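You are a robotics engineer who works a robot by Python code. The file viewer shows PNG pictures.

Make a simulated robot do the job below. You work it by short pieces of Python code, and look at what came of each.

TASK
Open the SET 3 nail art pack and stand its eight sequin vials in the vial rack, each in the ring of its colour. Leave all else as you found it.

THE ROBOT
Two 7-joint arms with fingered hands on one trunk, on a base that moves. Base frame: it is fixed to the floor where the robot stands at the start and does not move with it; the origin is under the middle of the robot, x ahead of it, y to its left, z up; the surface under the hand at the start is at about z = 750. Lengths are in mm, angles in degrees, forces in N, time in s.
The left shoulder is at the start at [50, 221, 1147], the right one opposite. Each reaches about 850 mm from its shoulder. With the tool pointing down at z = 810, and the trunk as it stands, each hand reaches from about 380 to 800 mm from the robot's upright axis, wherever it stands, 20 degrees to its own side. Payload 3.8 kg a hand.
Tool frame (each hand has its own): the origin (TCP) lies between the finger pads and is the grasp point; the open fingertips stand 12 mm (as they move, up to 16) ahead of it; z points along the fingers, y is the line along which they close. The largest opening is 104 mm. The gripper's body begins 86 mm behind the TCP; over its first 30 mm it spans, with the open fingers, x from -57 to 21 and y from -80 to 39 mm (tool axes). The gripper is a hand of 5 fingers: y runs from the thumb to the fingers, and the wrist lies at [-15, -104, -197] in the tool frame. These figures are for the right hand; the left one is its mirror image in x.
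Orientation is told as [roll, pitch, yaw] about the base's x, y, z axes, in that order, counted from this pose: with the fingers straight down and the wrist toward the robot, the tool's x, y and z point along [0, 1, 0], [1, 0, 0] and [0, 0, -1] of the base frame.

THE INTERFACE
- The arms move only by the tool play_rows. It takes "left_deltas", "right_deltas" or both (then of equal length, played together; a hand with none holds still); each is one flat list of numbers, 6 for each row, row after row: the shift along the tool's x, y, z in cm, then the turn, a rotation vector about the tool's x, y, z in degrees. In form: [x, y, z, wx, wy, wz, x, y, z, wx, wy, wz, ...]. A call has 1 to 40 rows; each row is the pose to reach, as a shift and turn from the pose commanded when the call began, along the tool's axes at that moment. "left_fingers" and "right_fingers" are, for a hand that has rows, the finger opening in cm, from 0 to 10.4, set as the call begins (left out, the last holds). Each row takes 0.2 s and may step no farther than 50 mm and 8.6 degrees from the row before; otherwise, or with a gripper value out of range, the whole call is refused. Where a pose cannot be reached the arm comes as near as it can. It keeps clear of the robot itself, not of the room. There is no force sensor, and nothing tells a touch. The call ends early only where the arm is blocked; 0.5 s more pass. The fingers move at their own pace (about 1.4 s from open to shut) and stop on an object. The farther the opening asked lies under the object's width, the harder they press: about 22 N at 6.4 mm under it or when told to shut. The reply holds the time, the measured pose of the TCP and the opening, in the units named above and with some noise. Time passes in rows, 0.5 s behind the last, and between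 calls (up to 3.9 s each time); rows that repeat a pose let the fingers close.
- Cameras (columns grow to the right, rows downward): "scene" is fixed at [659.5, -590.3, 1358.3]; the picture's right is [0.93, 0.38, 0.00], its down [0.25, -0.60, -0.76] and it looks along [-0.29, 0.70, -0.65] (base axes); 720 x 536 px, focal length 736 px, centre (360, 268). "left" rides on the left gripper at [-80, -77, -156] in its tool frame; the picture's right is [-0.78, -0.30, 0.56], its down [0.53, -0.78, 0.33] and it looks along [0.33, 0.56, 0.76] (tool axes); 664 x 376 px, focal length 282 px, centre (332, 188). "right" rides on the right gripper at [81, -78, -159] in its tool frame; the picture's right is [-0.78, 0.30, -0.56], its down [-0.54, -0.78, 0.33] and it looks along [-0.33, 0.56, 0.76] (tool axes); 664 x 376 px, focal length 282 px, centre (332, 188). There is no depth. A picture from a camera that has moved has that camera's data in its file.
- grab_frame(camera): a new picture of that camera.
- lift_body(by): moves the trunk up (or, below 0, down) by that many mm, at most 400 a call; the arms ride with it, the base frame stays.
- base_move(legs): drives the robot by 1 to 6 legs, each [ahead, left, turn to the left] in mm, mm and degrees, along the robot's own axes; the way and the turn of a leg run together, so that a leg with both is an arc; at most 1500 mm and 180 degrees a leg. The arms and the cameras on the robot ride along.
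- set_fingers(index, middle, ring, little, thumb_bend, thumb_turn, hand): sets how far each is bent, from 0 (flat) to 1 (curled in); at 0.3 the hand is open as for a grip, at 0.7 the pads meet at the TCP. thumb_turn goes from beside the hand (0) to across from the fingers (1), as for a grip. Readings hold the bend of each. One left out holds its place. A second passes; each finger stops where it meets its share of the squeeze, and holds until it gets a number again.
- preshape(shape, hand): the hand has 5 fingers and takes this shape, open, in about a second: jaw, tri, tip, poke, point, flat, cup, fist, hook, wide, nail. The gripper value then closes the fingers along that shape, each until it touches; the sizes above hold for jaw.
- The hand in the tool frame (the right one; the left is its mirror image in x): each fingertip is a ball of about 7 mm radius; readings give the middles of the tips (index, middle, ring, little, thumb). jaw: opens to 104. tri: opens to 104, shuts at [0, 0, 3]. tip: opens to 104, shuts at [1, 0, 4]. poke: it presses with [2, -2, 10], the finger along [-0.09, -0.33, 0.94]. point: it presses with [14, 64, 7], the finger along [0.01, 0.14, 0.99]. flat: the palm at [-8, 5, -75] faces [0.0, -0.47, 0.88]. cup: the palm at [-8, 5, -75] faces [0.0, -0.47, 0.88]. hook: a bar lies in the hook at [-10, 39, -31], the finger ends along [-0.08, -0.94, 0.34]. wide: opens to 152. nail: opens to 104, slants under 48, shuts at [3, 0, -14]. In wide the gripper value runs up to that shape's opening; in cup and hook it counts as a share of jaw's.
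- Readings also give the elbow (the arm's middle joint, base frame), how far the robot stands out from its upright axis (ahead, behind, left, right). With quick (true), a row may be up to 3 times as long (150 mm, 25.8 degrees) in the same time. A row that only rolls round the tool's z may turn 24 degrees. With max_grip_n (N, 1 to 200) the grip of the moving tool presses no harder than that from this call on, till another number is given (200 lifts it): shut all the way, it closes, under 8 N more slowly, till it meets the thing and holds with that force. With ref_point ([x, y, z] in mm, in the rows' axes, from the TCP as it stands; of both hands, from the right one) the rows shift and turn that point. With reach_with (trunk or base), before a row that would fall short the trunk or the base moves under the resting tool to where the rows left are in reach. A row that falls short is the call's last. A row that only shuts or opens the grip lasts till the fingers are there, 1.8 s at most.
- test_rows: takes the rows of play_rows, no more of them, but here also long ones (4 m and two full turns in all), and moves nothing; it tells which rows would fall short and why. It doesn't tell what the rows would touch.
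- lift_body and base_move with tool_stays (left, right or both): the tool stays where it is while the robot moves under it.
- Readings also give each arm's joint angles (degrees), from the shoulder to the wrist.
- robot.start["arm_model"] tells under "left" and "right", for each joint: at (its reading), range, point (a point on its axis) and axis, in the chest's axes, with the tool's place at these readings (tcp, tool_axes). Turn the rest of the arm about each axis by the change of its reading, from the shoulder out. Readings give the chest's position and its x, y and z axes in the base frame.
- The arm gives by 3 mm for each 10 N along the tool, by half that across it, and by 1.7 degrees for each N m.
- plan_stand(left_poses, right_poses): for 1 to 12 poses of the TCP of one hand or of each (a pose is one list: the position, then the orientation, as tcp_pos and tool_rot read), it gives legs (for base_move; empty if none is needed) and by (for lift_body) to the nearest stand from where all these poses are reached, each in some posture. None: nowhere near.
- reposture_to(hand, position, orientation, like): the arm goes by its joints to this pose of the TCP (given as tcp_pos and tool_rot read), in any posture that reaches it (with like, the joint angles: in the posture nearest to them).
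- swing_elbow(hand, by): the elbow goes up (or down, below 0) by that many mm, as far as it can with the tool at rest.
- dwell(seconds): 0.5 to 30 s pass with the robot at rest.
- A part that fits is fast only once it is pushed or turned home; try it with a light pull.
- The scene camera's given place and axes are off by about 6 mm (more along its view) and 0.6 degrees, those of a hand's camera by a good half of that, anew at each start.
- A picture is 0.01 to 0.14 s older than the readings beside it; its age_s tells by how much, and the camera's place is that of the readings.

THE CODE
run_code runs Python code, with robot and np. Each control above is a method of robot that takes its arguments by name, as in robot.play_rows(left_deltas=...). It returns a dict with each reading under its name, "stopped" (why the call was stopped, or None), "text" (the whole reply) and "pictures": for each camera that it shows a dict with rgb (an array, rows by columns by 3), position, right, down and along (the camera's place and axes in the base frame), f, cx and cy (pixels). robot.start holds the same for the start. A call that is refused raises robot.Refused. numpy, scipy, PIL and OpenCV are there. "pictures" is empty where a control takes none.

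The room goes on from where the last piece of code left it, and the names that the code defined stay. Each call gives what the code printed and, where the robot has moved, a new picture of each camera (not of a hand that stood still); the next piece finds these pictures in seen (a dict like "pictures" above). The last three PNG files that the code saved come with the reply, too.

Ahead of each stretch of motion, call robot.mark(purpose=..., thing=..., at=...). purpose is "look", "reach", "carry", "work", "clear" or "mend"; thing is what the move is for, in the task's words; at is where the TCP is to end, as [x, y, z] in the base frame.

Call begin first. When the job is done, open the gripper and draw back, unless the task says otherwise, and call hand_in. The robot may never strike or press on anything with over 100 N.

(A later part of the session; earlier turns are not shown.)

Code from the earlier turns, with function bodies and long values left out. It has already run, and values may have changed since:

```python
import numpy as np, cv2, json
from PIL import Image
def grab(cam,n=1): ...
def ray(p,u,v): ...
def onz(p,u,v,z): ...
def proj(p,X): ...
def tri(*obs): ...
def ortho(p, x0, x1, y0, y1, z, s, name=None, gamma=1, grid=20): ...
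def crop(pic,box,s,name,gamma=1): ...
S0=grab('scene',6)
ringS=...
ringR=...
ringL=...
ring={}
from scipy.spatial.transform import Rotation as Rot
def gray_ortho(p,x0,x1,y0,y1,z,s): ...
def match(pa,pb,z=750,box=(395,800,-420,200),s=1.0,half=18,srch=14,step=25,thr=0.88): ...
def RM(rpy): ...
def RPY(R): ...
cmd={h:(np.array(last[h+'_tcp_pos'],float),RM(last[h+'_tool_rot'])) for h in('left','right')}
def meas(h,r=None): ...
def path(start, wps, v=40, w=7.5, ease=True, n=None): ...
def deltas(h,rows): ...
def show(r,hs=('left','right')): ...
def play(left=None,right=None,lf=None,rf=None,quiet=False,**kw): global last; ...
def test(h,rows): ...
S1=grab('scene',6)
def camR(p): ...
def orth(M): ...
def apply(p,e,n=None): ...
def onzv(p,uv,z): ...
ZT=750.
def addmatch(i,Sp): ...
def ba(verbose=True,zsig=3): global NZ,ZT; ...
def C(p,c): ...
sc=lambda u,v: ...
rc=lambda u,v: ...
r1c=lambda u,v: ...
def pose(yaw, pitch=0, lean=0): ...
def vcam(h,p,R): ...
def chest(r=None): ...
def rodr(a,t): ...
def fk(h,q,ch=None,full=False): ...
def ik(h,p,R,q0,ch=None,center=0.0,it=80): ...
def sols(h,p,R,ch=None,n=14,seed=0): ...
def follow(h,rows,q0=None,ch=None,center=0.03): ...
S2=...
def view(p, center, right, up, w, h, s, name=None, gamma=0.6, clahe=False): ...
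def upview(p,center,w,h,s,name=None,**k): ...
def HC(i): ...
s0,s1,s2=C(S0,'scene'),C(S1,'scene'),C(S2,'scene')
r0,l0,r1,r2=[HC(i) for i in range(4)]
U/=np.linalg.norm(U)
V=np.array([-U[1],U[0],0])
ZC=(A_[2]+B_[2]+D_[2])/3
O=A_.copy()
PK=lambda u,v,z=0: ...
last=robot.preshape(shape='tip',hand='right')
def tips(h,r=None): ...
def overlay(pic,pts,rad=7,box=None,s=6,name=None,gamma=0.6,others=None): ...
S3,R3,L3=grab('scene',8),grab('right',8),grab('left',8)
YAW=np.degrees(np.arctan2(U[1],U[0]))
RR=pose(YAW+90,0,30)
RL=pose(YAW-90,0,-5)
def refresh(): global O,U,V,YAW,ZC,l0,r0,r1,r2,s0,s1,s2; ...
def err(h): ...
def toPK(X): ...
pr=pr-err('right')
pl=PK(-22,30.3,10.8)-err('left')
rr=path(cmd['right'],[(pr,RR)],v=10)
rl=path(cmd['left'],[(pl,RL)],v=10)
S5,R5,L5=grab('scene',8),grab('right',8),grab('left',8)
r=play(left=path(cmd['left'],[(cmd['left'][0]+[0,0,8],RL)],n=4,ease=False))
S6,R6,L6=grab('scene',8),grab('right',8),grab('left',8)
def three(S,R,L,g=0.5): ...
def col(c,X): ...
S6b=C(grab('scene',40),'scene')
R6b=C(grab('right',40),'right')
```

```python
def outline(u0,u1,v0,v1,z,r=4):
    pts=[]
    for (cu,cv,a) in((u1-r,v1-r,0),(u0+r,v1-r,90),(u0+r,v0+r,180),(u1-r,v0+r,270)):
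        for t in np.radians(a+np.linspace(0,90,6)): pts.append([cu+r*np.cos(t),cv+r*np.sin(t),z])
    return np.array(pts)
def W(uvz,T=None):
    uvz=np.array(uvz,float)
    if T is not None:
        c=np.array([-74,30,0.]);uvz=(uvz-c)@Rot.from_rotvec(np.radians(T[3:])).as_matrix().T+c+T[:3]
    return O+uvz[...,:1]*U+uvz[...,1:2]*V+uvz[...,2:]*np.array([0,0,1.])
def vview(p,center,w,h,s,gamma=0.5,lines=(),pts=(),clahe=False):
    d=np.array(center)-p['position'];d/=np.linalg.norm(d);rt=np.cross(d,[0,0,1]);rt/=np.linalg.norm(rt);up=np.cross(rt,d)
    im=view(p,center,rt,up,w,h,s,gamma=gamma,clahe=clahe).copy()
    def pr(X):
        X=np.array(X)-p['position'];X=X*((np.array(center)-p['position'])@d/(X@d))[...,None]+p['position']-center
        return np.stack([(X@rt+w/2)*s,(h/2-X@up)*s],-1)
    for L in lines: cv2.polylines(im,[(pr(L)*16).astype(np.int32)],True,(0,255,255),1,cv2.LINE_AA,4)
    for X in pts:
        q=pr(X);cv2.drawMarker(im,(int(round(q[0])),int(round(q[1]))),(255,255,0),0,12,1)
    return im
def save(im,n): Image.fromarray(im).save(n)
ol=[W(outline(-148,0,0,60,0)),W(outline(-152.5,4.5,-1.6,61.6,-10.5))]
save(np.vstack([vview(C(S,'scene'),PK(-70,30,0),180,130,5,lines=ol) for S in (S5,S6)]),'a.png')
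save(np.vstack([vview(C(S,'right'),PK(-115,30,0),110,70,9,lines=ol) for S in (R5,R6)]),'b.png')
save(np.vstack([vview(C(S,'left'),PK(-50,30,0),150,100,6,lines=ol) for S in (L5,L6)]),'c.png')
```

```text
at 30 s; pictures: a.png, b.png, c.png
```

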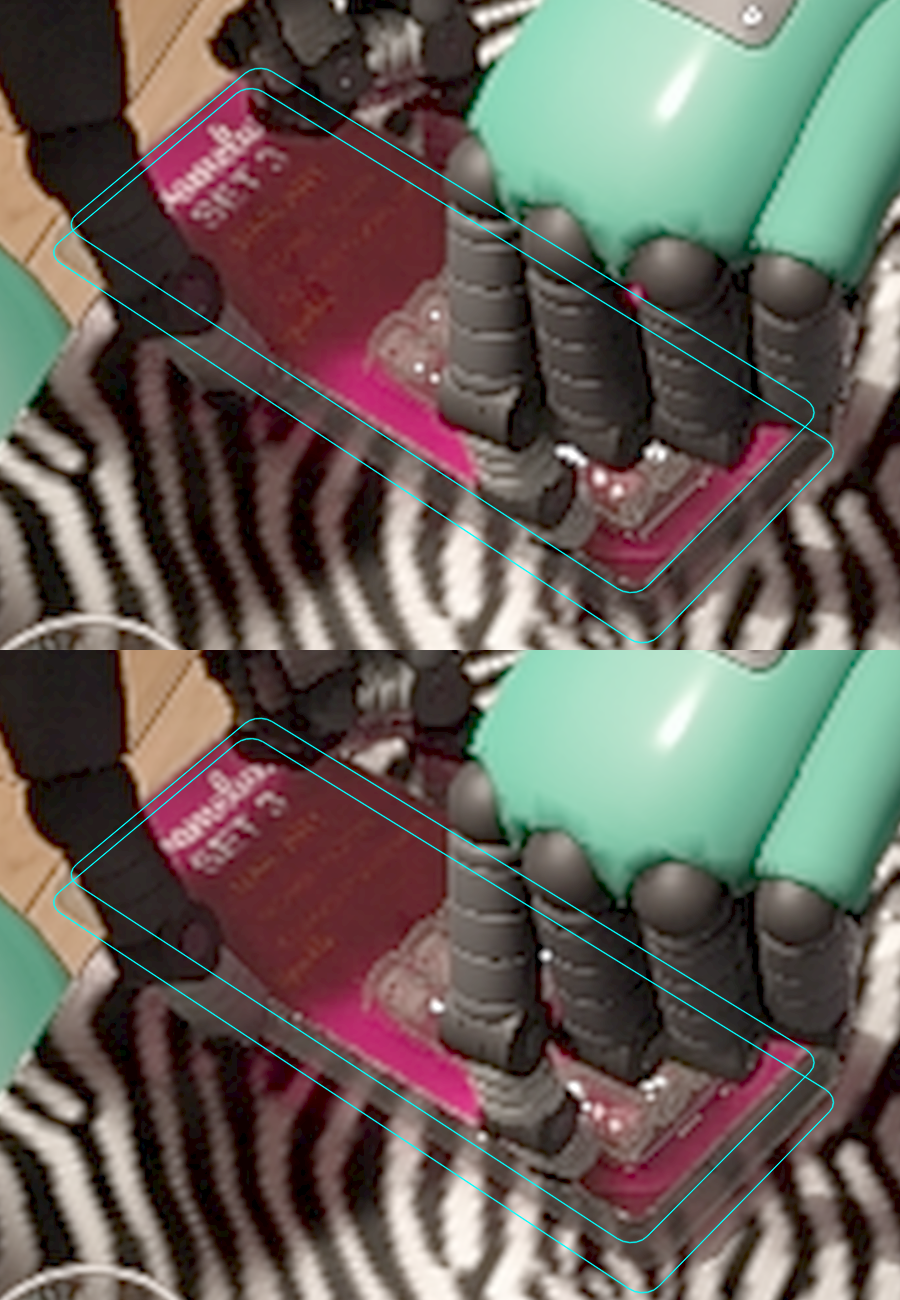

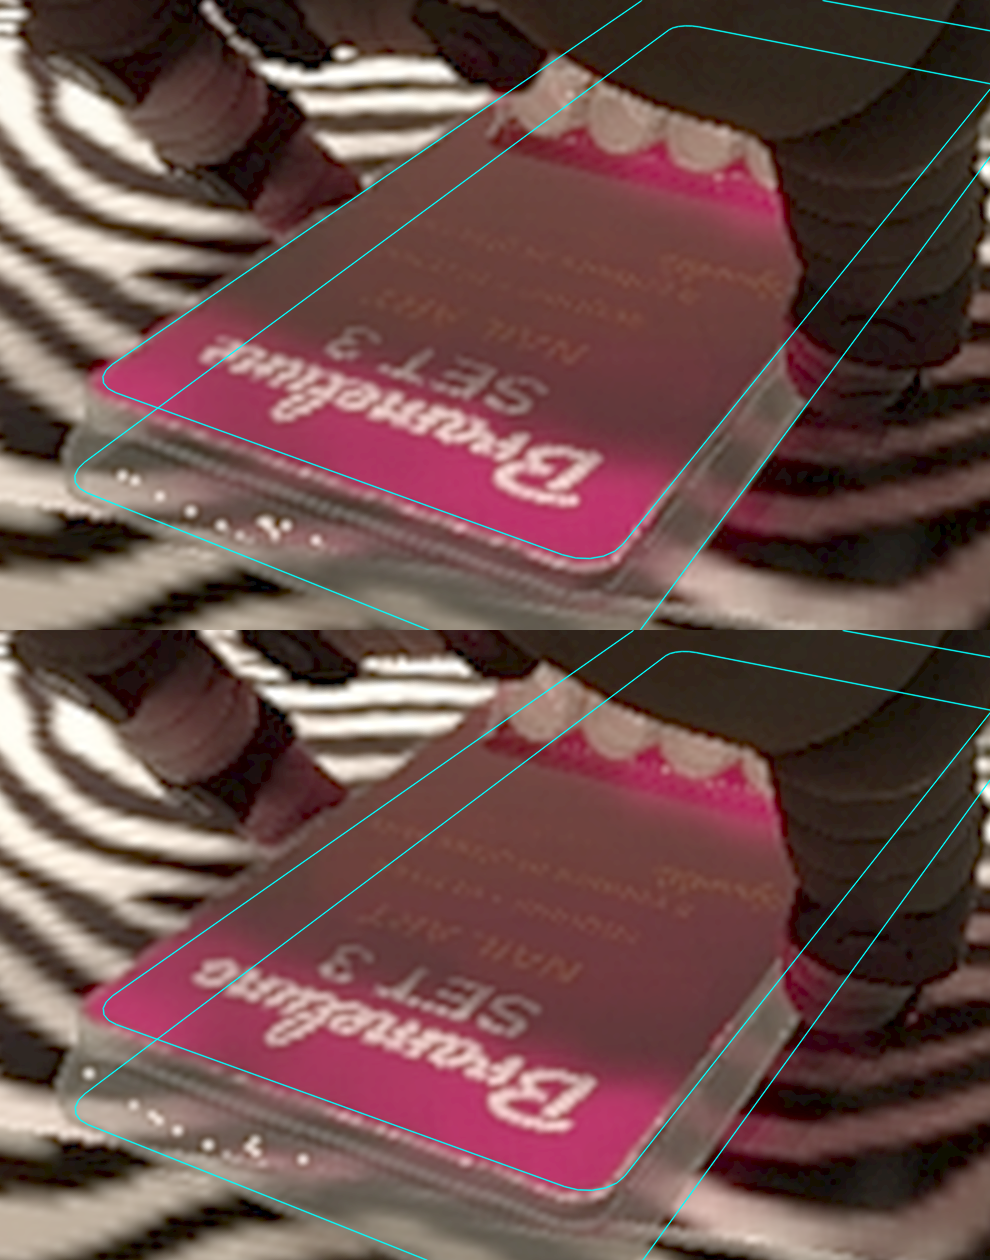

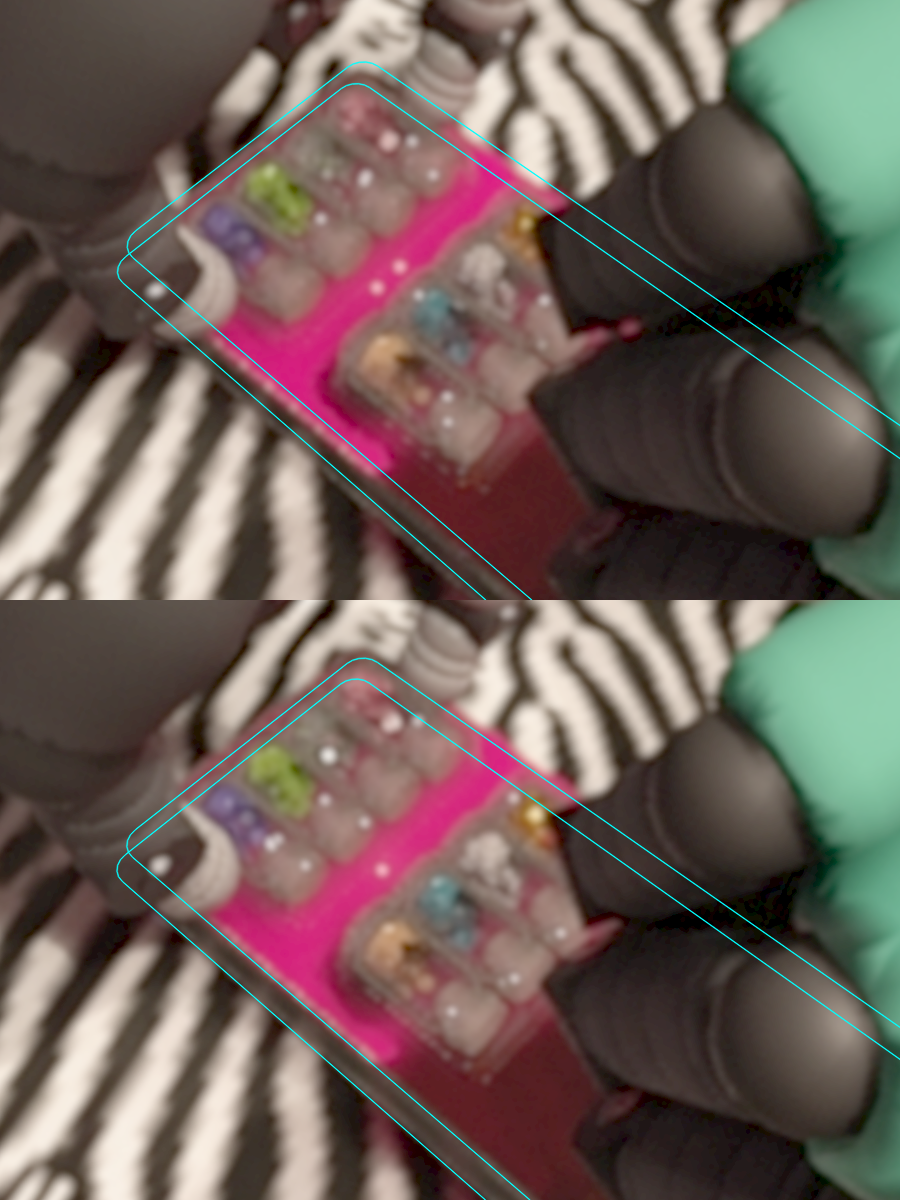

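```python
robot.mark(purpose='work',thing='SET 3 nail art pack',at=[float(x) for x in cmd['left'][0]+[0,0,9]])
r=play(left=path(cmd['left'],[(cmd['left'][0]+[0,0,9]-0.6*U,RL)],n=4,ease=False));show(r,['right'])
print(toPK(tips('left')[[0,4]]),toPK(tips('right')[[0,4]]))
S7,R7,L7=grab('scene',8),grab('right',8),grab('left',8);st7=last
three(S7,R7,L7)
```

```text
t 31.0 stopped None
left [ 512.8 -134.1  785.2] [   4.9    0.  -107.6] gap 38.8 err [-0.55  0.31 -1.46] J [67.2, 0.1, -66.4, 54.4, 83.4, -67.5, -67.9]
t 31.0 stopped None
right [ 437.  -110.2  763.1] [-30.4  -0.6  72.4] gap 55.0 err [-2.21  0.83  5.47] J [-63.7, 142.5, 27.6, 124.2, -12.0, -33.6, 74.8]
[[-22.85   4.41  21.52]
 [-22.85  60.61  23.13]] [[-99.91  65.42   1.26]
 [-99.3   -5.79   1.98]]
at 31 s; pictures: scene, left, a.png, b.png, c.png
```

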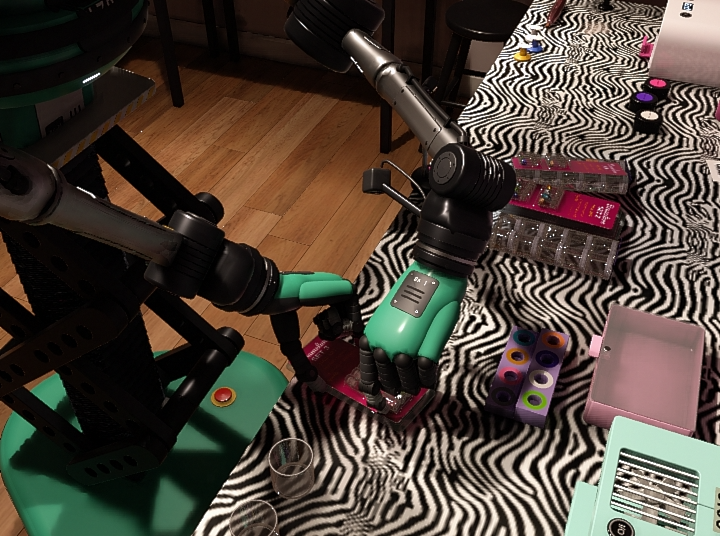

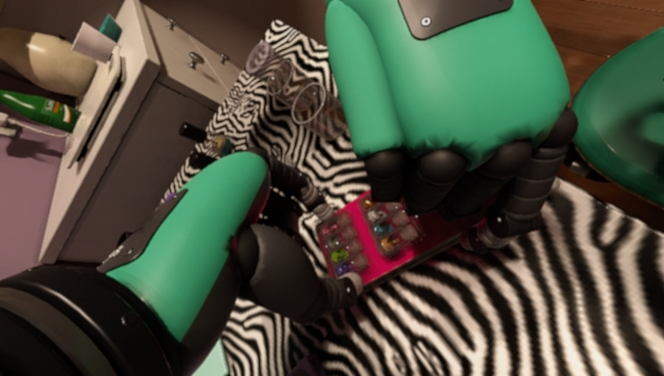

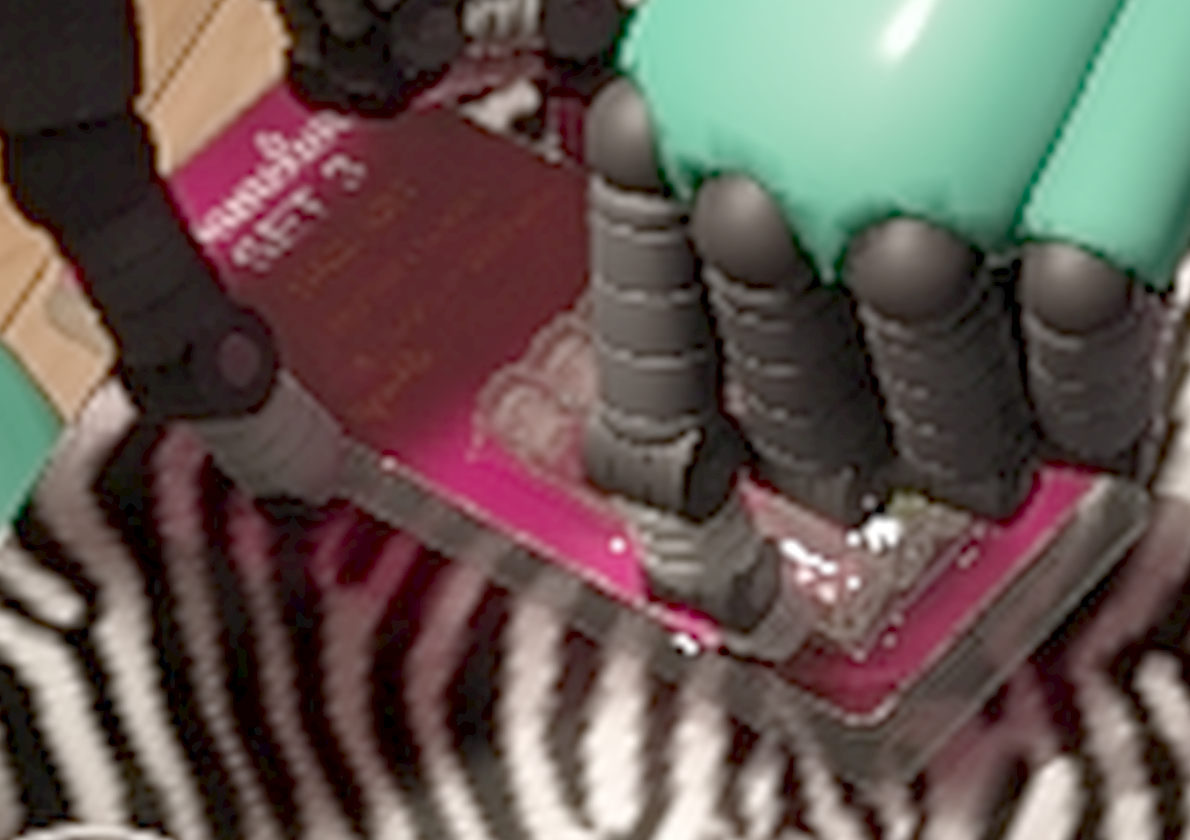

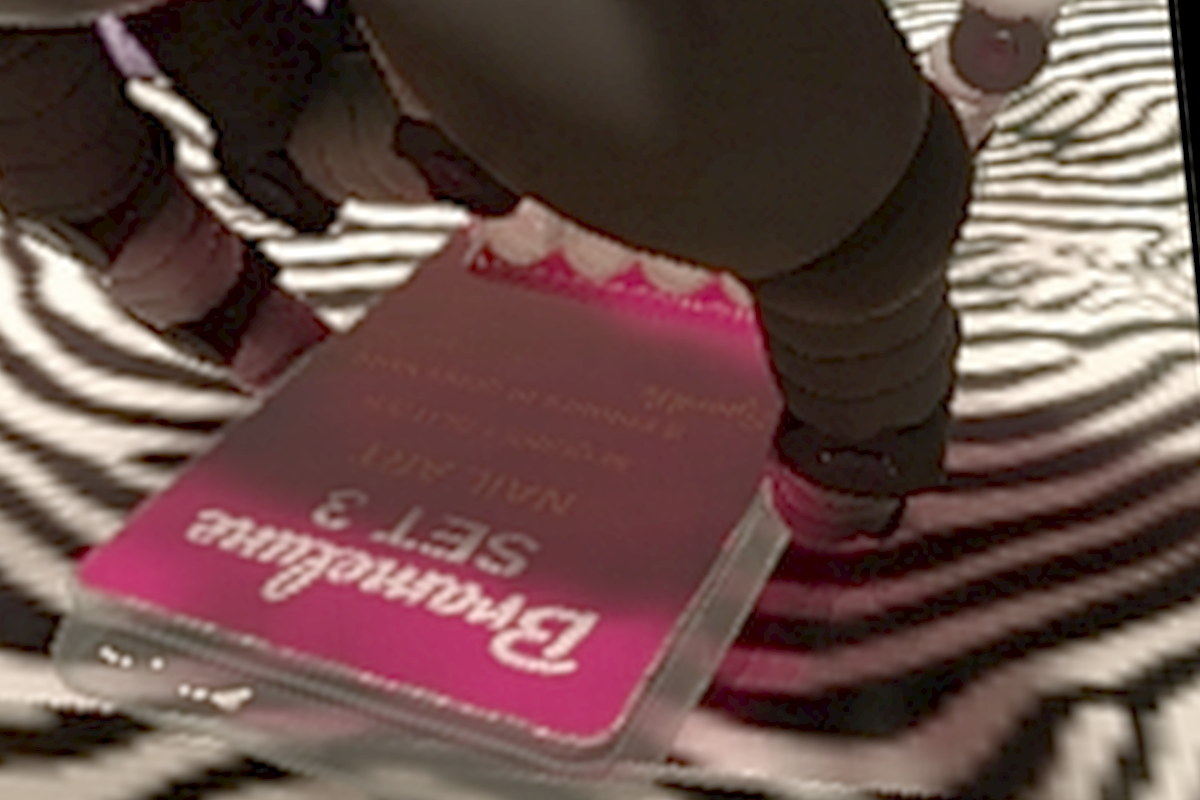

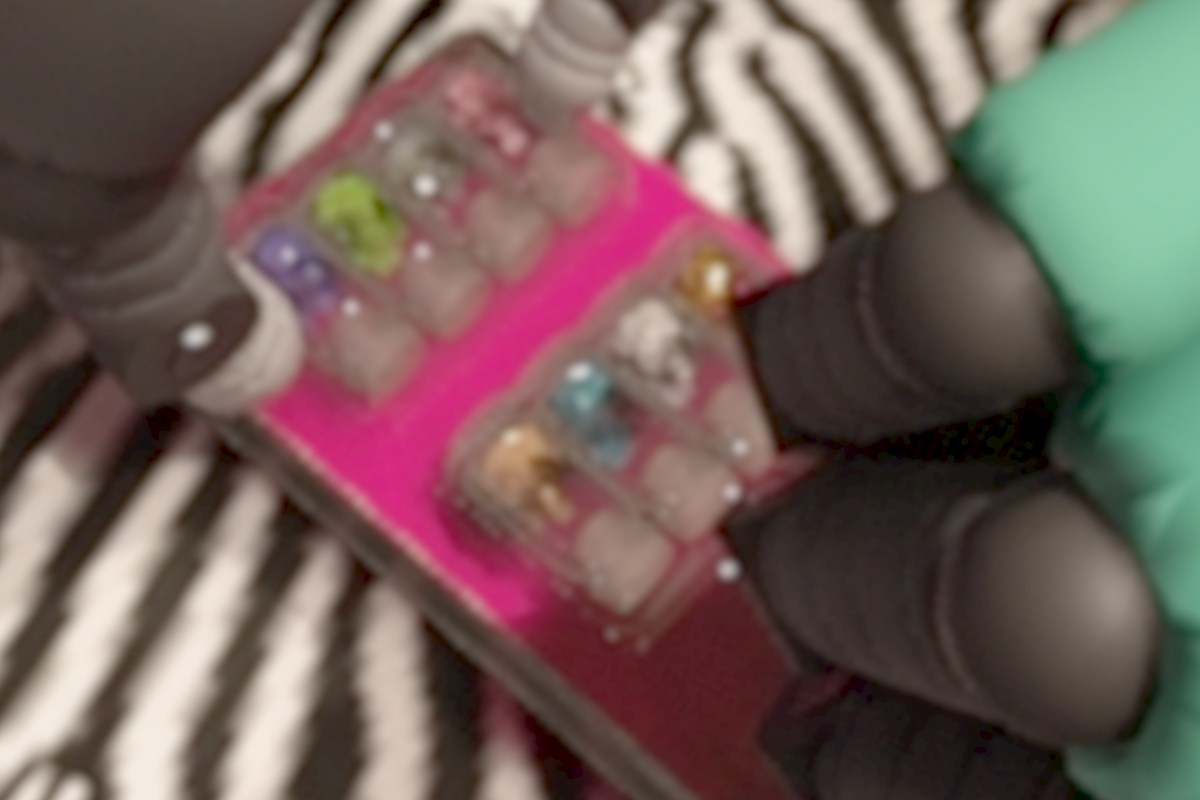

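```python
pL,RLm=meas('left')
T7=np.array([-0.5,1,8.5,0,-5.5,0.]);olT=W(outline(-152.5,4.5,-1.6,61.6,-10.5),T7)
loc=(olT-pL)@RLm   # the shell's bottom outline in the left tool frame
rcam=C(R7,'right');print(rcam['position'])
for p,R in [([500,-10,915],pose(YAW-90,45,-5)),([490,0,930],pose(YAW-80,45,-5)),([480,-20,940],pose(YAW-100,45,5)),([500,-30,930],pose(-125,45,-5))]:
    X=np.array(p)+loc@R.T;uv=proj(rcam,X);n=R@np.array([0,0,1.]);d=rcam['position']-X.mean(0)
    rows=path(cmd['left'],[(cmd['left'][0]+60*U+[0,0,10],RL),(np.array([560,-90,870.]),pose(YAW-90,20,-5)),(np.array(p,float),R)])
    q,w,mg=follow('left',rows);pts=fk('left',q,full=True)[2]
    print(uv[[3,9,15,21]].round(0).tolist(),'dist',round(np.linalg.norm(d)),'cos',round(n@d/np.linalg.norm(d),2),X.min(0),X.max(0),round(w),round(mg),pts[3],pts[5])
```

```text
[ 273.73 -138.8   853.87]
[[518.0, 159.0], [515.0, -54.0], [691.0, -71.0], [598.0, 201.0]] dist 216 cos 0.64 [363.64 -53.21 867.86] [527.83  24.99 922.95] 10 5 [253.46 304.78 954.85] [562.62 194.36 981.01]
[[540.0, 136.0], [566.0, -90.0], [810.0, -96.0], [627.0, 181.0]] dist 214 cos 0.61 [356.5  -40.46 882.86] [518.05  13.52 937.95] 13 5 [217.65 338.79 938.58] [516.18 212.13 996.01]
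[[559.0, 160.0], [633.0, -162.0], [957.0, -306.0], [676.0, 203.0]] dist 214 cos 0.89 [348.55 -65.56 900.57] [501.83  51.67 953.23] 9 6 [296.51 263.   996.22] [ 606.76  152.79 1004.18]
[[543.0, 189.0], [546.0, -52.0], [735.0, -118.0], [645.0, 229.0]] dist 219 cos 0.79 [368.35 -75.17 882.86] [525.6   39.66 937.95] 8 6 [ 306.17  243.33 1008.7 ] [620.67 146.42 996.02]
at 31 s; pictures: none, as the robot has not moved
```

```python
mask=np.ones((376,664),np.uint8)
cv2.fillPoly(mask,[np.array([[335,190],[350,160],[415,128],[500,168],[600,255],[664,245],[664,376],[290,376],[285,310],[350,240]])],0)
gu,gv=np.meshgrid(np.linspace(-152,4,9),np.linspace(0,60,4));G=np.stack([gu.ravel(),gv.ravel(),np.full(gu.size,-6)],1)
locG=(W(G,T7)-pL)@RLm;nloc=RLm.T@(W([[0,0,-1]],T7)-W([[0,0,0]],T7))[0]
rg=np.random.default_rng(0);best=[]
rtips=tips('right')
for i in range(60000):
    p=np.array([rg.uniform(430,580),rg.uniform(-40,80),rg.uniform(790,920)]);a=(rg.uniform(-125,-60),rg.uniform(0,50),rg.uniform(-5,50))
    R=pose(*a);X=p+locG@R.T
    if X[:,2].min()<ZT+25 or np.linalg.norm(X-rtips[0],axis=1).min()<55: continue
    wr=p+R@[15,-104,-197]
    if np.linalg.norm(wr-[50,221,1147])>590 or wr[2]<900: continue
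    uv=proj(rcam,X).astype(int);ok=(uv[:,0]>=0)&(uv[:,0]<664)&(uv[:,1]>=0)&(uv[:,1]<376)
    vis=mask[uv[ok,1],uv[ok,0]].sum()/len(X);d=rcam['position']-X.mean(0);cs=(R@nloc)@d/np.linalg.norm(d)
    ang=np.degrees(Rot.from_matrix(RLm.T@R).magnitude())
    best.append((vis*cs/np.linalg.norm(d)*220-ang/600,p,a,vis,cs,np.linalg.norm(d),ang))
best.sort(key=lambda x:-x[0])
for b in best[:8]:
    R=pose(*b[2]);rows=path(cmd['left'],[(cmd['left'][0]+60*U+[0,0,10],RL),(b[1],R)]);q,w,mg=follow('left',rows)
    print(b[1].round(0),np.round(b[2]),np.round(b[3:],2),round(w),round(mg),fk('left',q,full=True)[2][[3,5]].round(0).tolist())
```

```text
[447. -33. 887.] [-109.   46.    3.] [  0.67   0.75 164.55  47.22] 14 6 [[242.0, 297.0, 940.0], [542.0, 161.0, 947.0]]
[440. -33. 883.] [-82.  45.  39.] [  0.53   0.94 163.53  59.54] 11 5 [[244.0, 278.0, 936.0], [550.0, 160.0, 912.0]]
[435. -38. 885.] [-86.  44.  21.] [  0.53   0.81 145.98  50.94] 9 5 [[211.0, 316.0, 923.0], [504.0, 167.0, 940.0]]
[460. -22. 888.] [-84.  48.  27.] [  0.61   0.86 179.09  55.79] 16 6 [[233.0, 295.0, 932.0], [543.0, 183.0, 925.0]]
[431. -23. 881.] [-62.  26.  47.] [  0.5    0.94 156.37  64.62] 9 4 [[208.0, 335.0, 929.0], [498.0, 180.0, 945.0]]
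[461. -30. 902.] [-114.   46.    6.] [  0.64   0.83 184.74  48.58] 16 6 [[274.0, 271.0, 967.0], [580.0, 150.0, 961.0]]
[435. -27. 890.] [-107.   48.    9.] [  0.56   0.84 163.4   49.61] 8 5 [[242.0, 297.0, 940.0], [542.0, 162.0, 942.0]]
[437. -38. 888.] [-93.  42.   8.] [  0.61   0.68 146.89  44.47] 9 5 [[208.0, 333.0, 928.0], [490.0, 167.0, 963.0]]
at 31 s; pictures: none, as the robot has not moved
```

```python
def handpts(h,gap):
    y=gap/2+7;S=[]
    def cap(a,b,ra,rb,n=4):
        for t in np.linspace(0,1,n): S.append(np.r_[np.array(a)*(1-t)+np.array(b)*t,ra*(1-t)+rb*t])
    k=(gap/100)
    cap([0,y,3],[2,y+12-8*k,-10],7.5,8.5,2);cap([2,y+12-8*k,-10],[6,38+18*k,-32],8.5,9.5,3);cap([6,38+18*k,-32],[10,30,-72],9.5,12)
    cap([0,-y,2],[0,-y-14+8*k,-18],8,10,2);cap([0,-y-14+8*k,-18],[2,-38-20*k,-55],10,12);cap([2,-38-20*k,-55],[3,-42,-100],12,18)
    for x,zp,tp in((-9,-27,[-9,-4,-47]),(-28,-32,[-25,-7,-55]),(-46,-44,[-36,-8,-61])):
        cap([x,30,-70],[x,22,zp],11,9.5);cap([x,22,zp],[tp[0],-3,zp-4],9.5,8.5,3);cap([tp[0],-3,zp-4],tp,8.5,8,2)
    for x in(3,-18,-39): cap([x,20,-78],[x,-35,-128],19,24)
    cap([-15,-55,-148],[-15,-104,-197],44,50,3)
    S.append([81,-78,-159,22]);cap([60,-84,-168],[25,-95,-185],10,10,2)
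    S=np.array(S,float)
    if h=='left': S[:,0]*=-1
    return S
def hw(h,p,R,gap):
    S=handpts(h,gap);return np.c_[np.array(p)+S[:,:3]@R.T,S[:,3]]
def clear(A,B): return (np.linalg.norm(A[:,None,:3]-B[None,:,:3],axis=2)-A[:,None,3]-B[None,:,3]).min()
def drawhand(pic,Ss,box,s,name):
    a=(255*(pic['rgb']/255.)**0.5).astype(np.uint8)
    im=np.array(Image.fromarray(a).crop(box).resize((int((box[2]-box[0])*s),int((box[3]-box[1])*s)),Image.BICUBIC))
    for X in Ss:
        z=(X[:3]-pic['position'])@pic['along']
        if z<30: continue
        q=(proj(pic,X[:3])-box[:2])*s;cv2.circle(im,(int(q[0]),int(q[1])),int(X[3]*pic['f']/z*s),(0,255,255),1)
    save(im,name)
drawhand(C(S7,'scene'),np.vstack([hw('left',*meas('left'),43),hw('right',*meas('right'),57)]),(120,130,520,440),3,'a.png')
drawhand(C(S3,'scene'),hw('right',np.array([583.9,-190.2,801.9]),RM([-27.9,-22,75.1]),101),(200,330,520,536),3.5,'b.png')
```

```text
at 31 s; pictures: a.png, b.png
```

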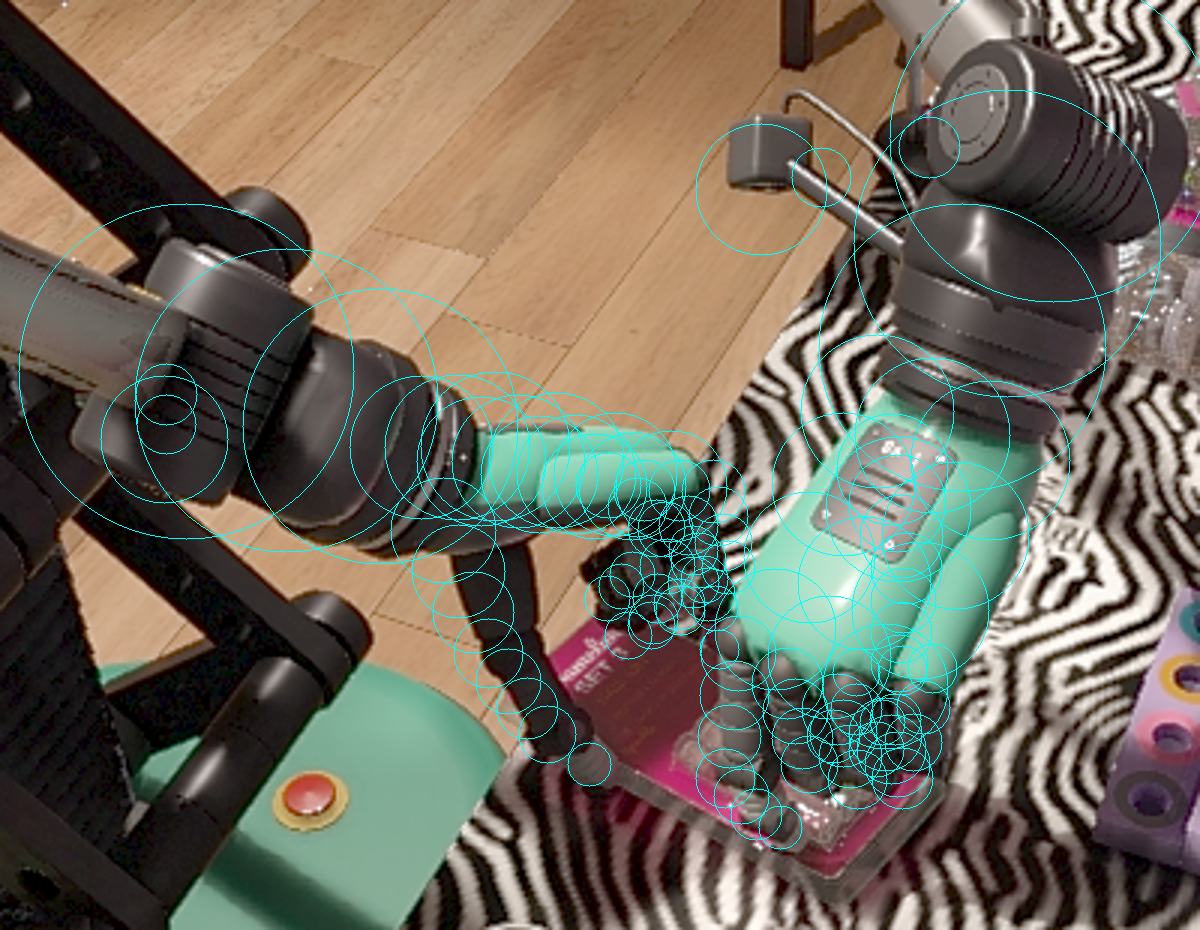

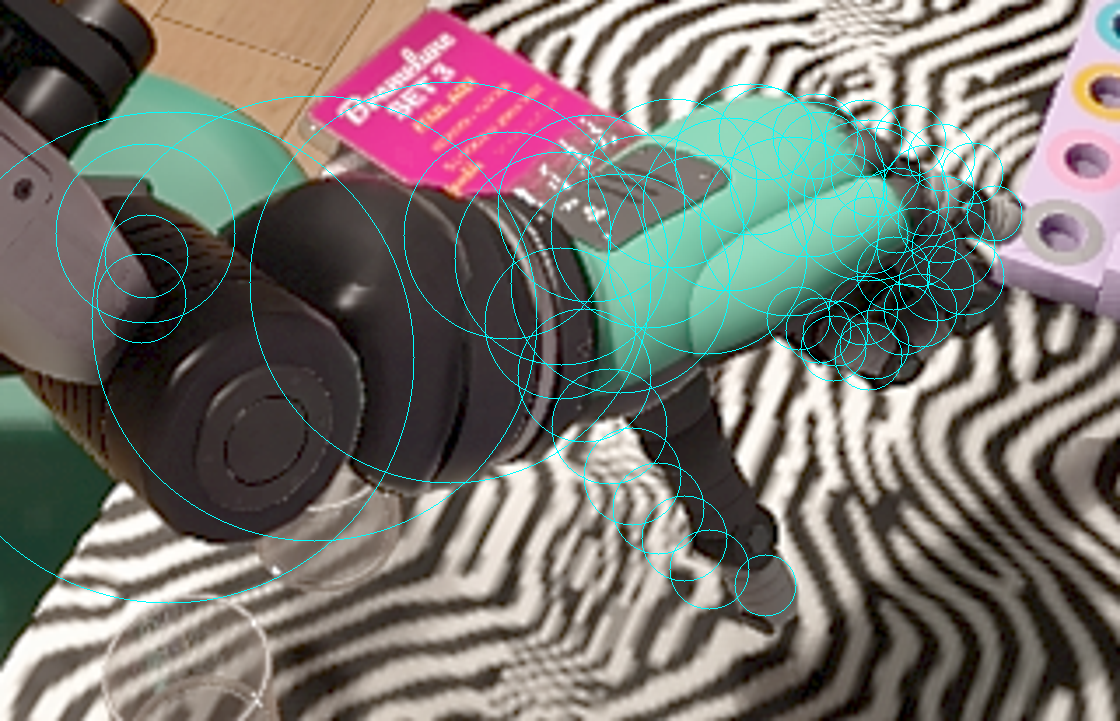

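```python
gu,gv,gz=np.meshgrid(np.linspace(-152,4,17),np.linspace(-1.6,61.6,5),[-10.5,0]);G=np.stack([gu.ravel(),gv.ravel(),gz.ravel()],1)
gu,gv=np.meshgrid(np.linspace(-74,-6,8),np.linspace(7,53,4));G=np.vstack([G,np.stack([gu.ravel(),gv.ravel(),np.full(gu.size,12)],1)])
locP=(W(G,T7)-pL)@RLm
def packS(p,R): return np.c_[p+locP@R.T,np.zeros(len(locP))]
c0=cmd['left'][0]
rl=path(cmd['left'],[(c0+25*U+[0,0,18],pose(YAW-90,0,-7)),(c0+45*U+[0,0,75],pose(YAW-95,0,-22)),(np.array([560,-130,925.]),pose(-125,0,-55)),(np.array([540,-130,935.]),pose(-140,0,-88))],v=30)
rr=path(cmd['right'],[(cmd['right'][0]-30*U+[0,0,12],RR)],v=15);rr+=[rr[-1]]*(len(rl)-len(rr))
q=last['left_joint angles']
for (p,R),(p2,R2_) in zip(rl,rr):
    Pk=packS(p,R);Hr=hw('right',p2,R2_,85);q,e,pts=ik('left',p,R,q,center=0.03,it=30)
    fa=pts[3]+np.linspace(0,1,20)[:,None]*(pts[5]-pts[3])
    print(p.round(0),'minz',round(Pk[:,2].min()-ZT),'pack-right',round(clear(Pk,Hr)),'hands',round(clear(hw('left',p,R,43),Hr)),'lamp',round(np.linalg.norm(fa-[410,260,900],axis=1).min()),round(e),q.round(0))
n=R@nloc;d=s0['position']-Pk[:,:3].mean(0);print(n@d/np.linalg.norm(d),proj(s0,Pk[:,:3]).min(0),proj(s0,Pk[:,:3]).max(0))
print(robot.test_rows(left_deltas=deltas('left',rl),right_deltas=deltas('right',rr))['text'])
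```

```text
[ 525. -138.  795.] minz 9 pack-right 8 hands 55 lamp 169 0 [ 69.  -2. -66.  51.  84. -68. -70.]
[ 541. -143.  816.] minz 21 pack-right 3 hands 83 lamp 174 0 [ 71.  -2. -66.  51.  84. -67. -72.]
[ 550. -146.  843.] minz 33 pack-right 13 hands 94 lamp 168 0 [ 71.   2. -65.  58.  83. -64. -73.]
[ 556. -147.  865.] minz 42 pack-right 25 hands 102 lamp 162 0 [ 71.   5. -65.  65.  82. -61. -74.]
[ 557. -143.  878.] minz 42 pack-right 32 hands 100 lamp 152 0 [ 70.   9. -64.  72.  81. -58. -78.]
[ 558. -140.  892.] minz 44 pack-right 40 hands 97 lamp 145 0 [ 68.  12. -63.  78.  80. -54. -82.]
[ 559. -136.  905.] minz 47 pack-right 46 hands 94 lamp 139 0 [ 66.  16. -62.  82.  81. -51. -88.]
[ 560. -132.  918.] minz 52 pack-right 54 hands 93 lamp 135 0 [ 63.  18. -60.  86.  82. -48. -95.]
[ 558. -130.  926.] minz 54 pack-right 63 hands 90 lamp 128 0 [  60.   20.  -58.   88.   85.  -44. -104.]
[ 554. -130.  928.] minz 51 pack-right 72 hands 82 lamp 119 0 [  56.   20.  -55.   89.   91.  -42. -116.]
[ 550. -130.  930.] minz 49 pack-right 82 hands 75 lamp 110 0 [  51.   20.  -51.   89.   97.  -42. -130.]
[ 546. -130.  932.] minz 50 pack-right 92 hands 68 lamp 105 0 [  46.   18.  -46.   88.  102.  -45. -144.]
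[ 542. -130.  934.] minz 53 pack-right 100 hands 62 lamp 103 0 [  42.   15.  -41.   85.  106.  -49. -157.]
[ 540. -130.  935.] minz 55 pack-right 104 hands 59 lamp 105 0 [  39.   12.  -37.   84.  106.  -53. -162.]
0.610189462260446 [398.26 259.91] [481.25 402.69]
every row is in reach
left fingertips at the last pose, as now bent (base frame): [[522.0, -151.0, 935.0], [504.0, -84.0, 946.0], [501.0, -78.0, 963.0], [500.0, -74.0, 975.0], [564.0, -114.0, 935.0]]
right fingertips at the last pose, as now bent (base frame): [[422.0, -70.0, 768.0], [388.0, -97.0, 827.0], [397.0, -102.0, 840.0], [405.0, -106.0, 850.0], [401.0, -138.0, 770.0]]
at 31 s; pictures: scene
```

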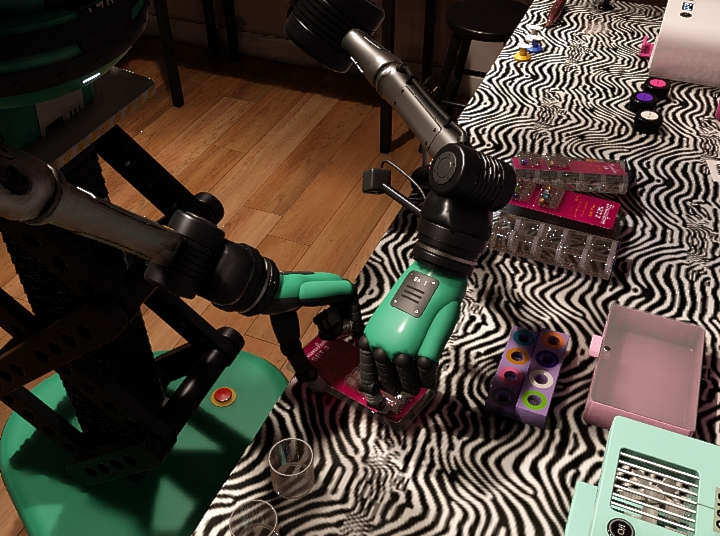

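```python
rl=[cmd['left']]*3+path(cmd['left'],[(c0+25*U+[0,0,18],pose(YAW-90,0,-7)),(c0+45*U+[0,0,75],pose(YAW-95,0,-22)),(np.array([560,-130,915.]),pose(-125,0,-55)),(np.array([545,-135,922.]),pose(-140,0,-88))],v=30)
rr=[cmd['right']]*2+path(cmd['right'],[(cmd['right'][0]-30*U+[0,0,12],RR)],v=15)
robot.mark(purpose='look',thing='SET 3 nail art pack',at=[545,-135,922])
r=play(left=rl,right=rr,rf=85)
S8,R8,L8=grab('scene',20),grab('right',8),grab('left',8);st8=last
cen=packS(*meas('left'))[:,:3].mean(0)
upview(C(S8,'scene'),cen,110,150,8,'a.png',gamma=0.5)
upview(C(R8,'right'),cen,150,200,6,'b.png',gamma=0.5)
upview(C(L8,'left'),cen,150,200,6,'c.png',gamma=0.5)
```

```text
t 36.3 stopped None
left [ 545.2 -135.1  923.2] [  88.2    0.  -139.8] gap 39.9 err [ 0.2 -0.1  1.2] J [41.6, 13.2, -41.3, 80.8, 111.5, -50.5, -166.1]
right [ 409.7 -100.8  771.2] [-29.9  -0.1  72.4] gap 83.3 err [-0.93  1.13  1.57] J [-64.3, 140.7, 29.1, 129.7, -7.9, -38.0, 69.3]
at 36 s; pictures: scene, right, left, a.png, b.png, c.png
```

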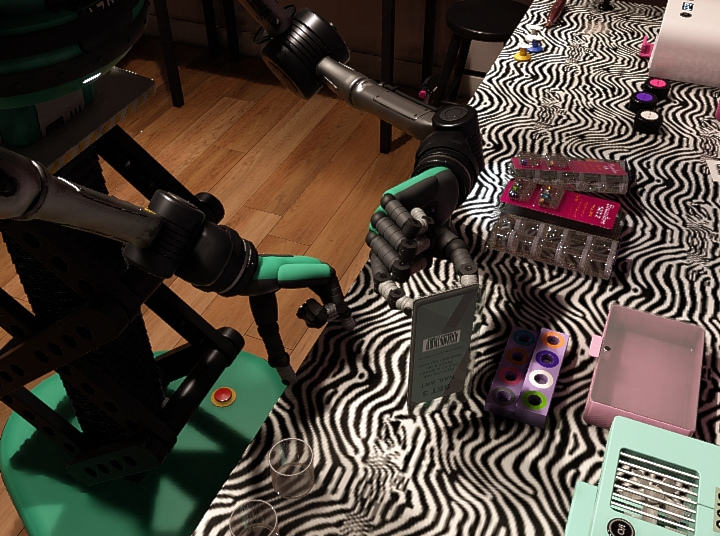

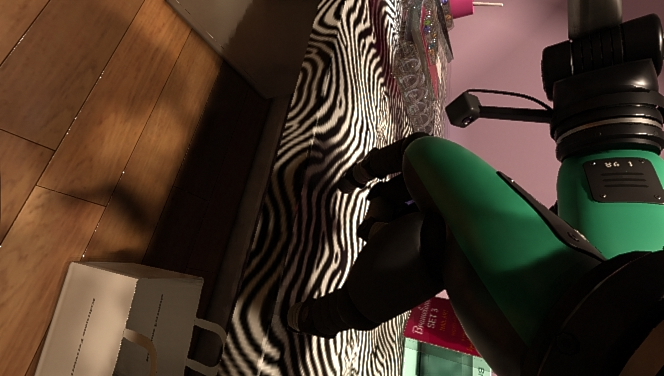

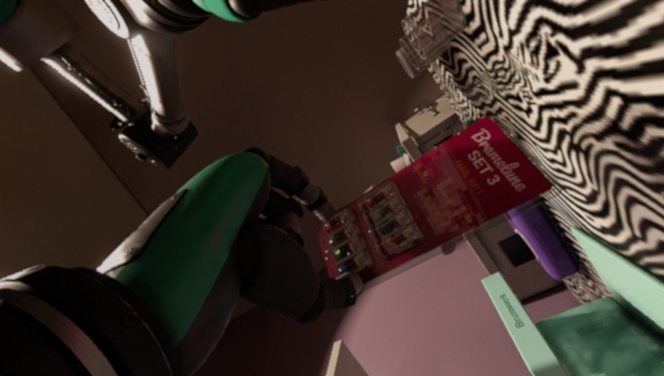

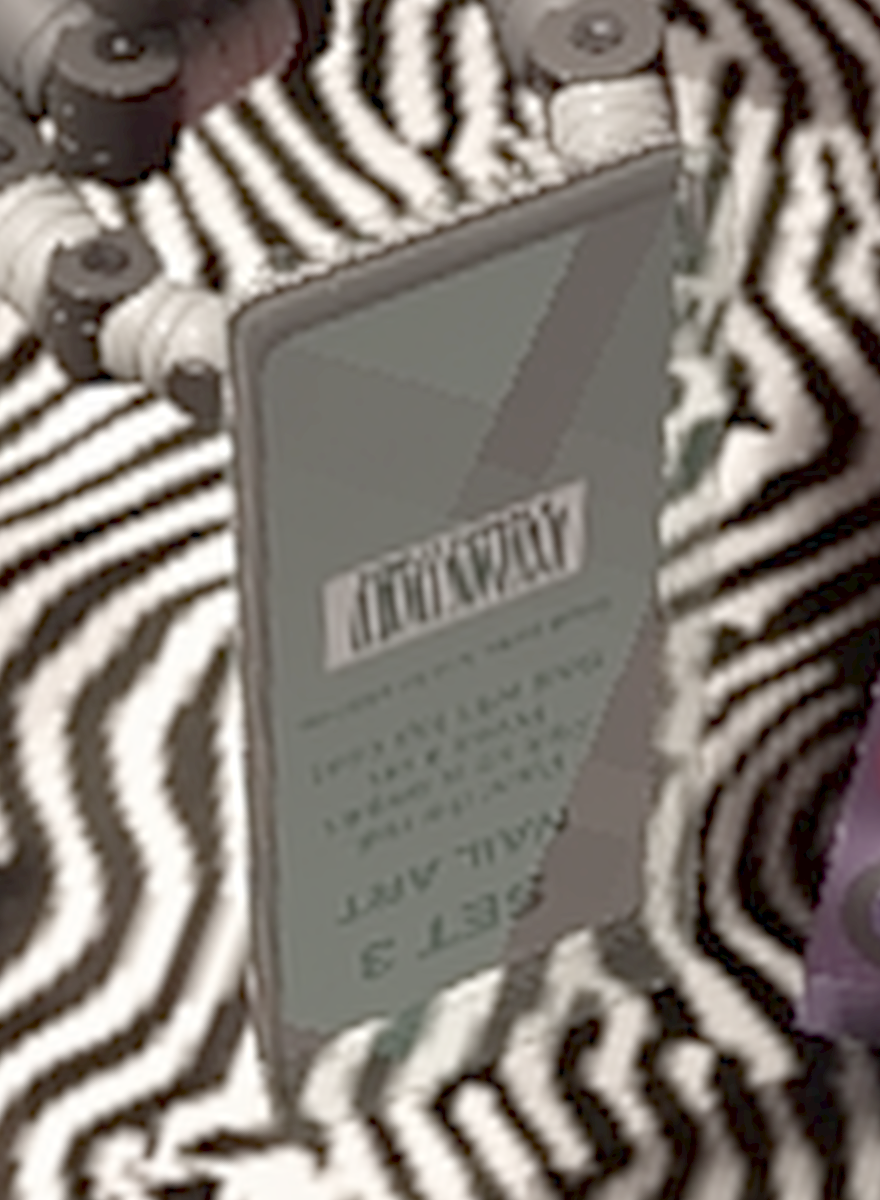

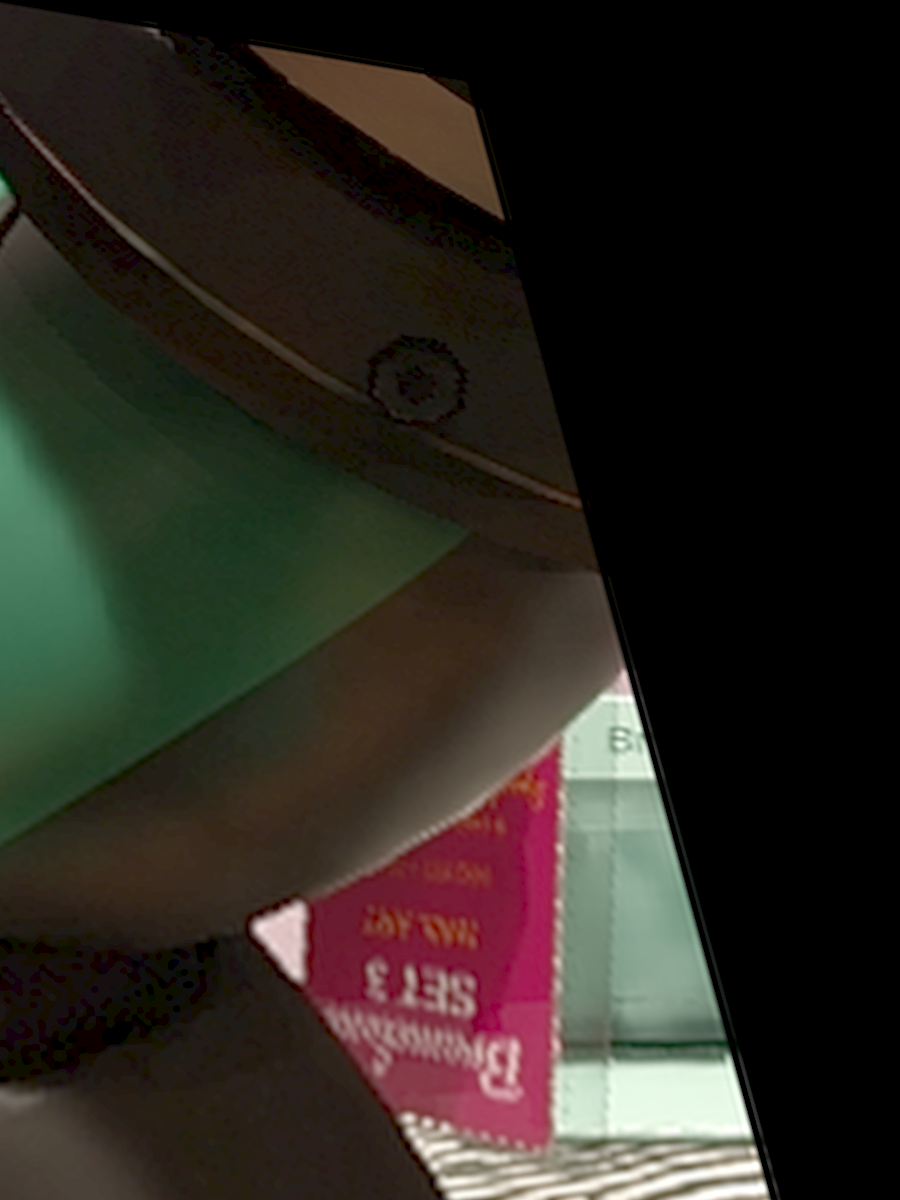

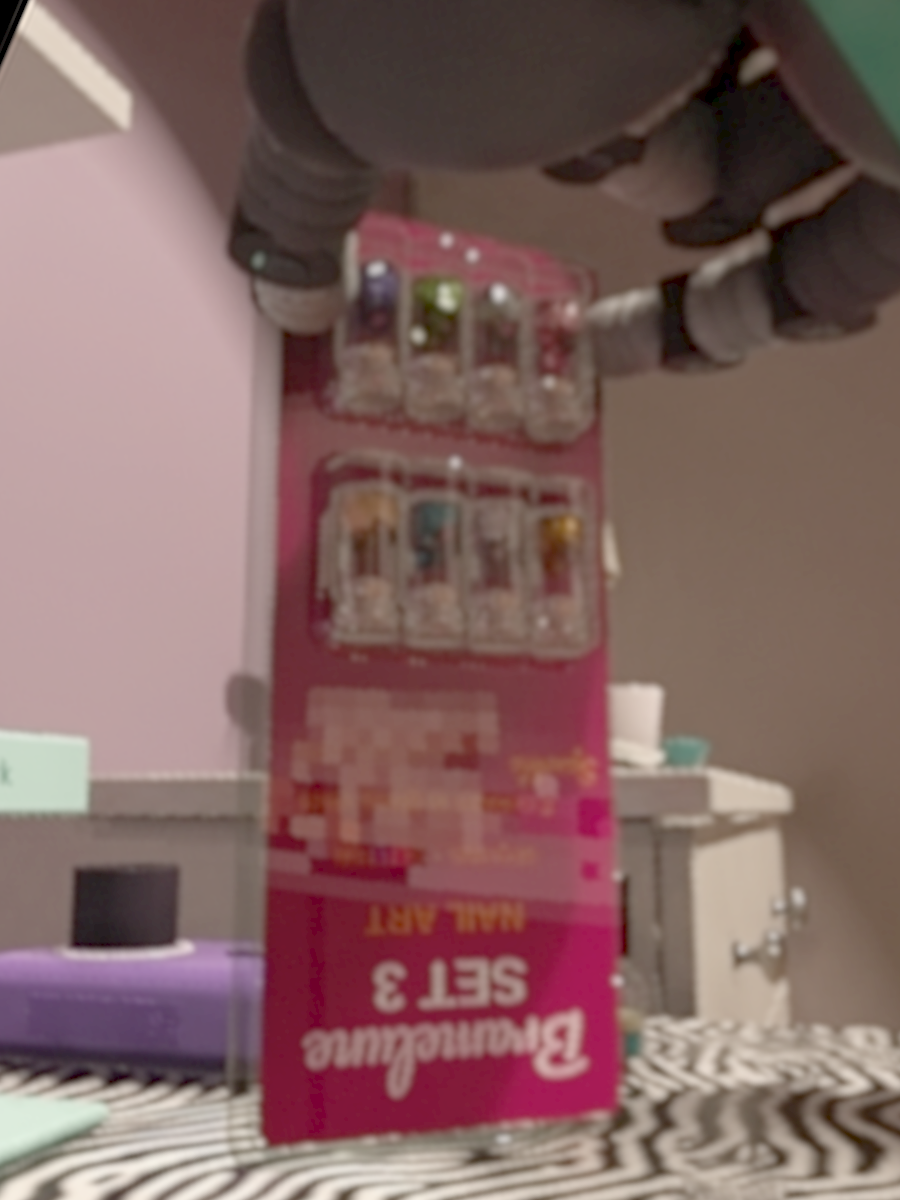

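```python
S8=grab('scene',40);L8=grab('left',40);R8=grab('right',40)
crop(S8,(395,270,495,340),12,'a.png',0.55)
crop(R8,(395,285,475,365),13,'b.png',0.55)
a=(255*(L8['rgb']/255.)**0.5).astype(np.uint8);b=(255*(L7['rgb']/255.)**0.6).astype(np.uint8)
f=lambda a:np.array(Image.fromarray(a).crop((305,165,445,300)).resize((980//1,945//1),Image.BICUBIC))
save(np.hstack([f(a),f(b)]),'c.png')
```

```text
at 36 s; pictures: a.png, b.png, c.png
```

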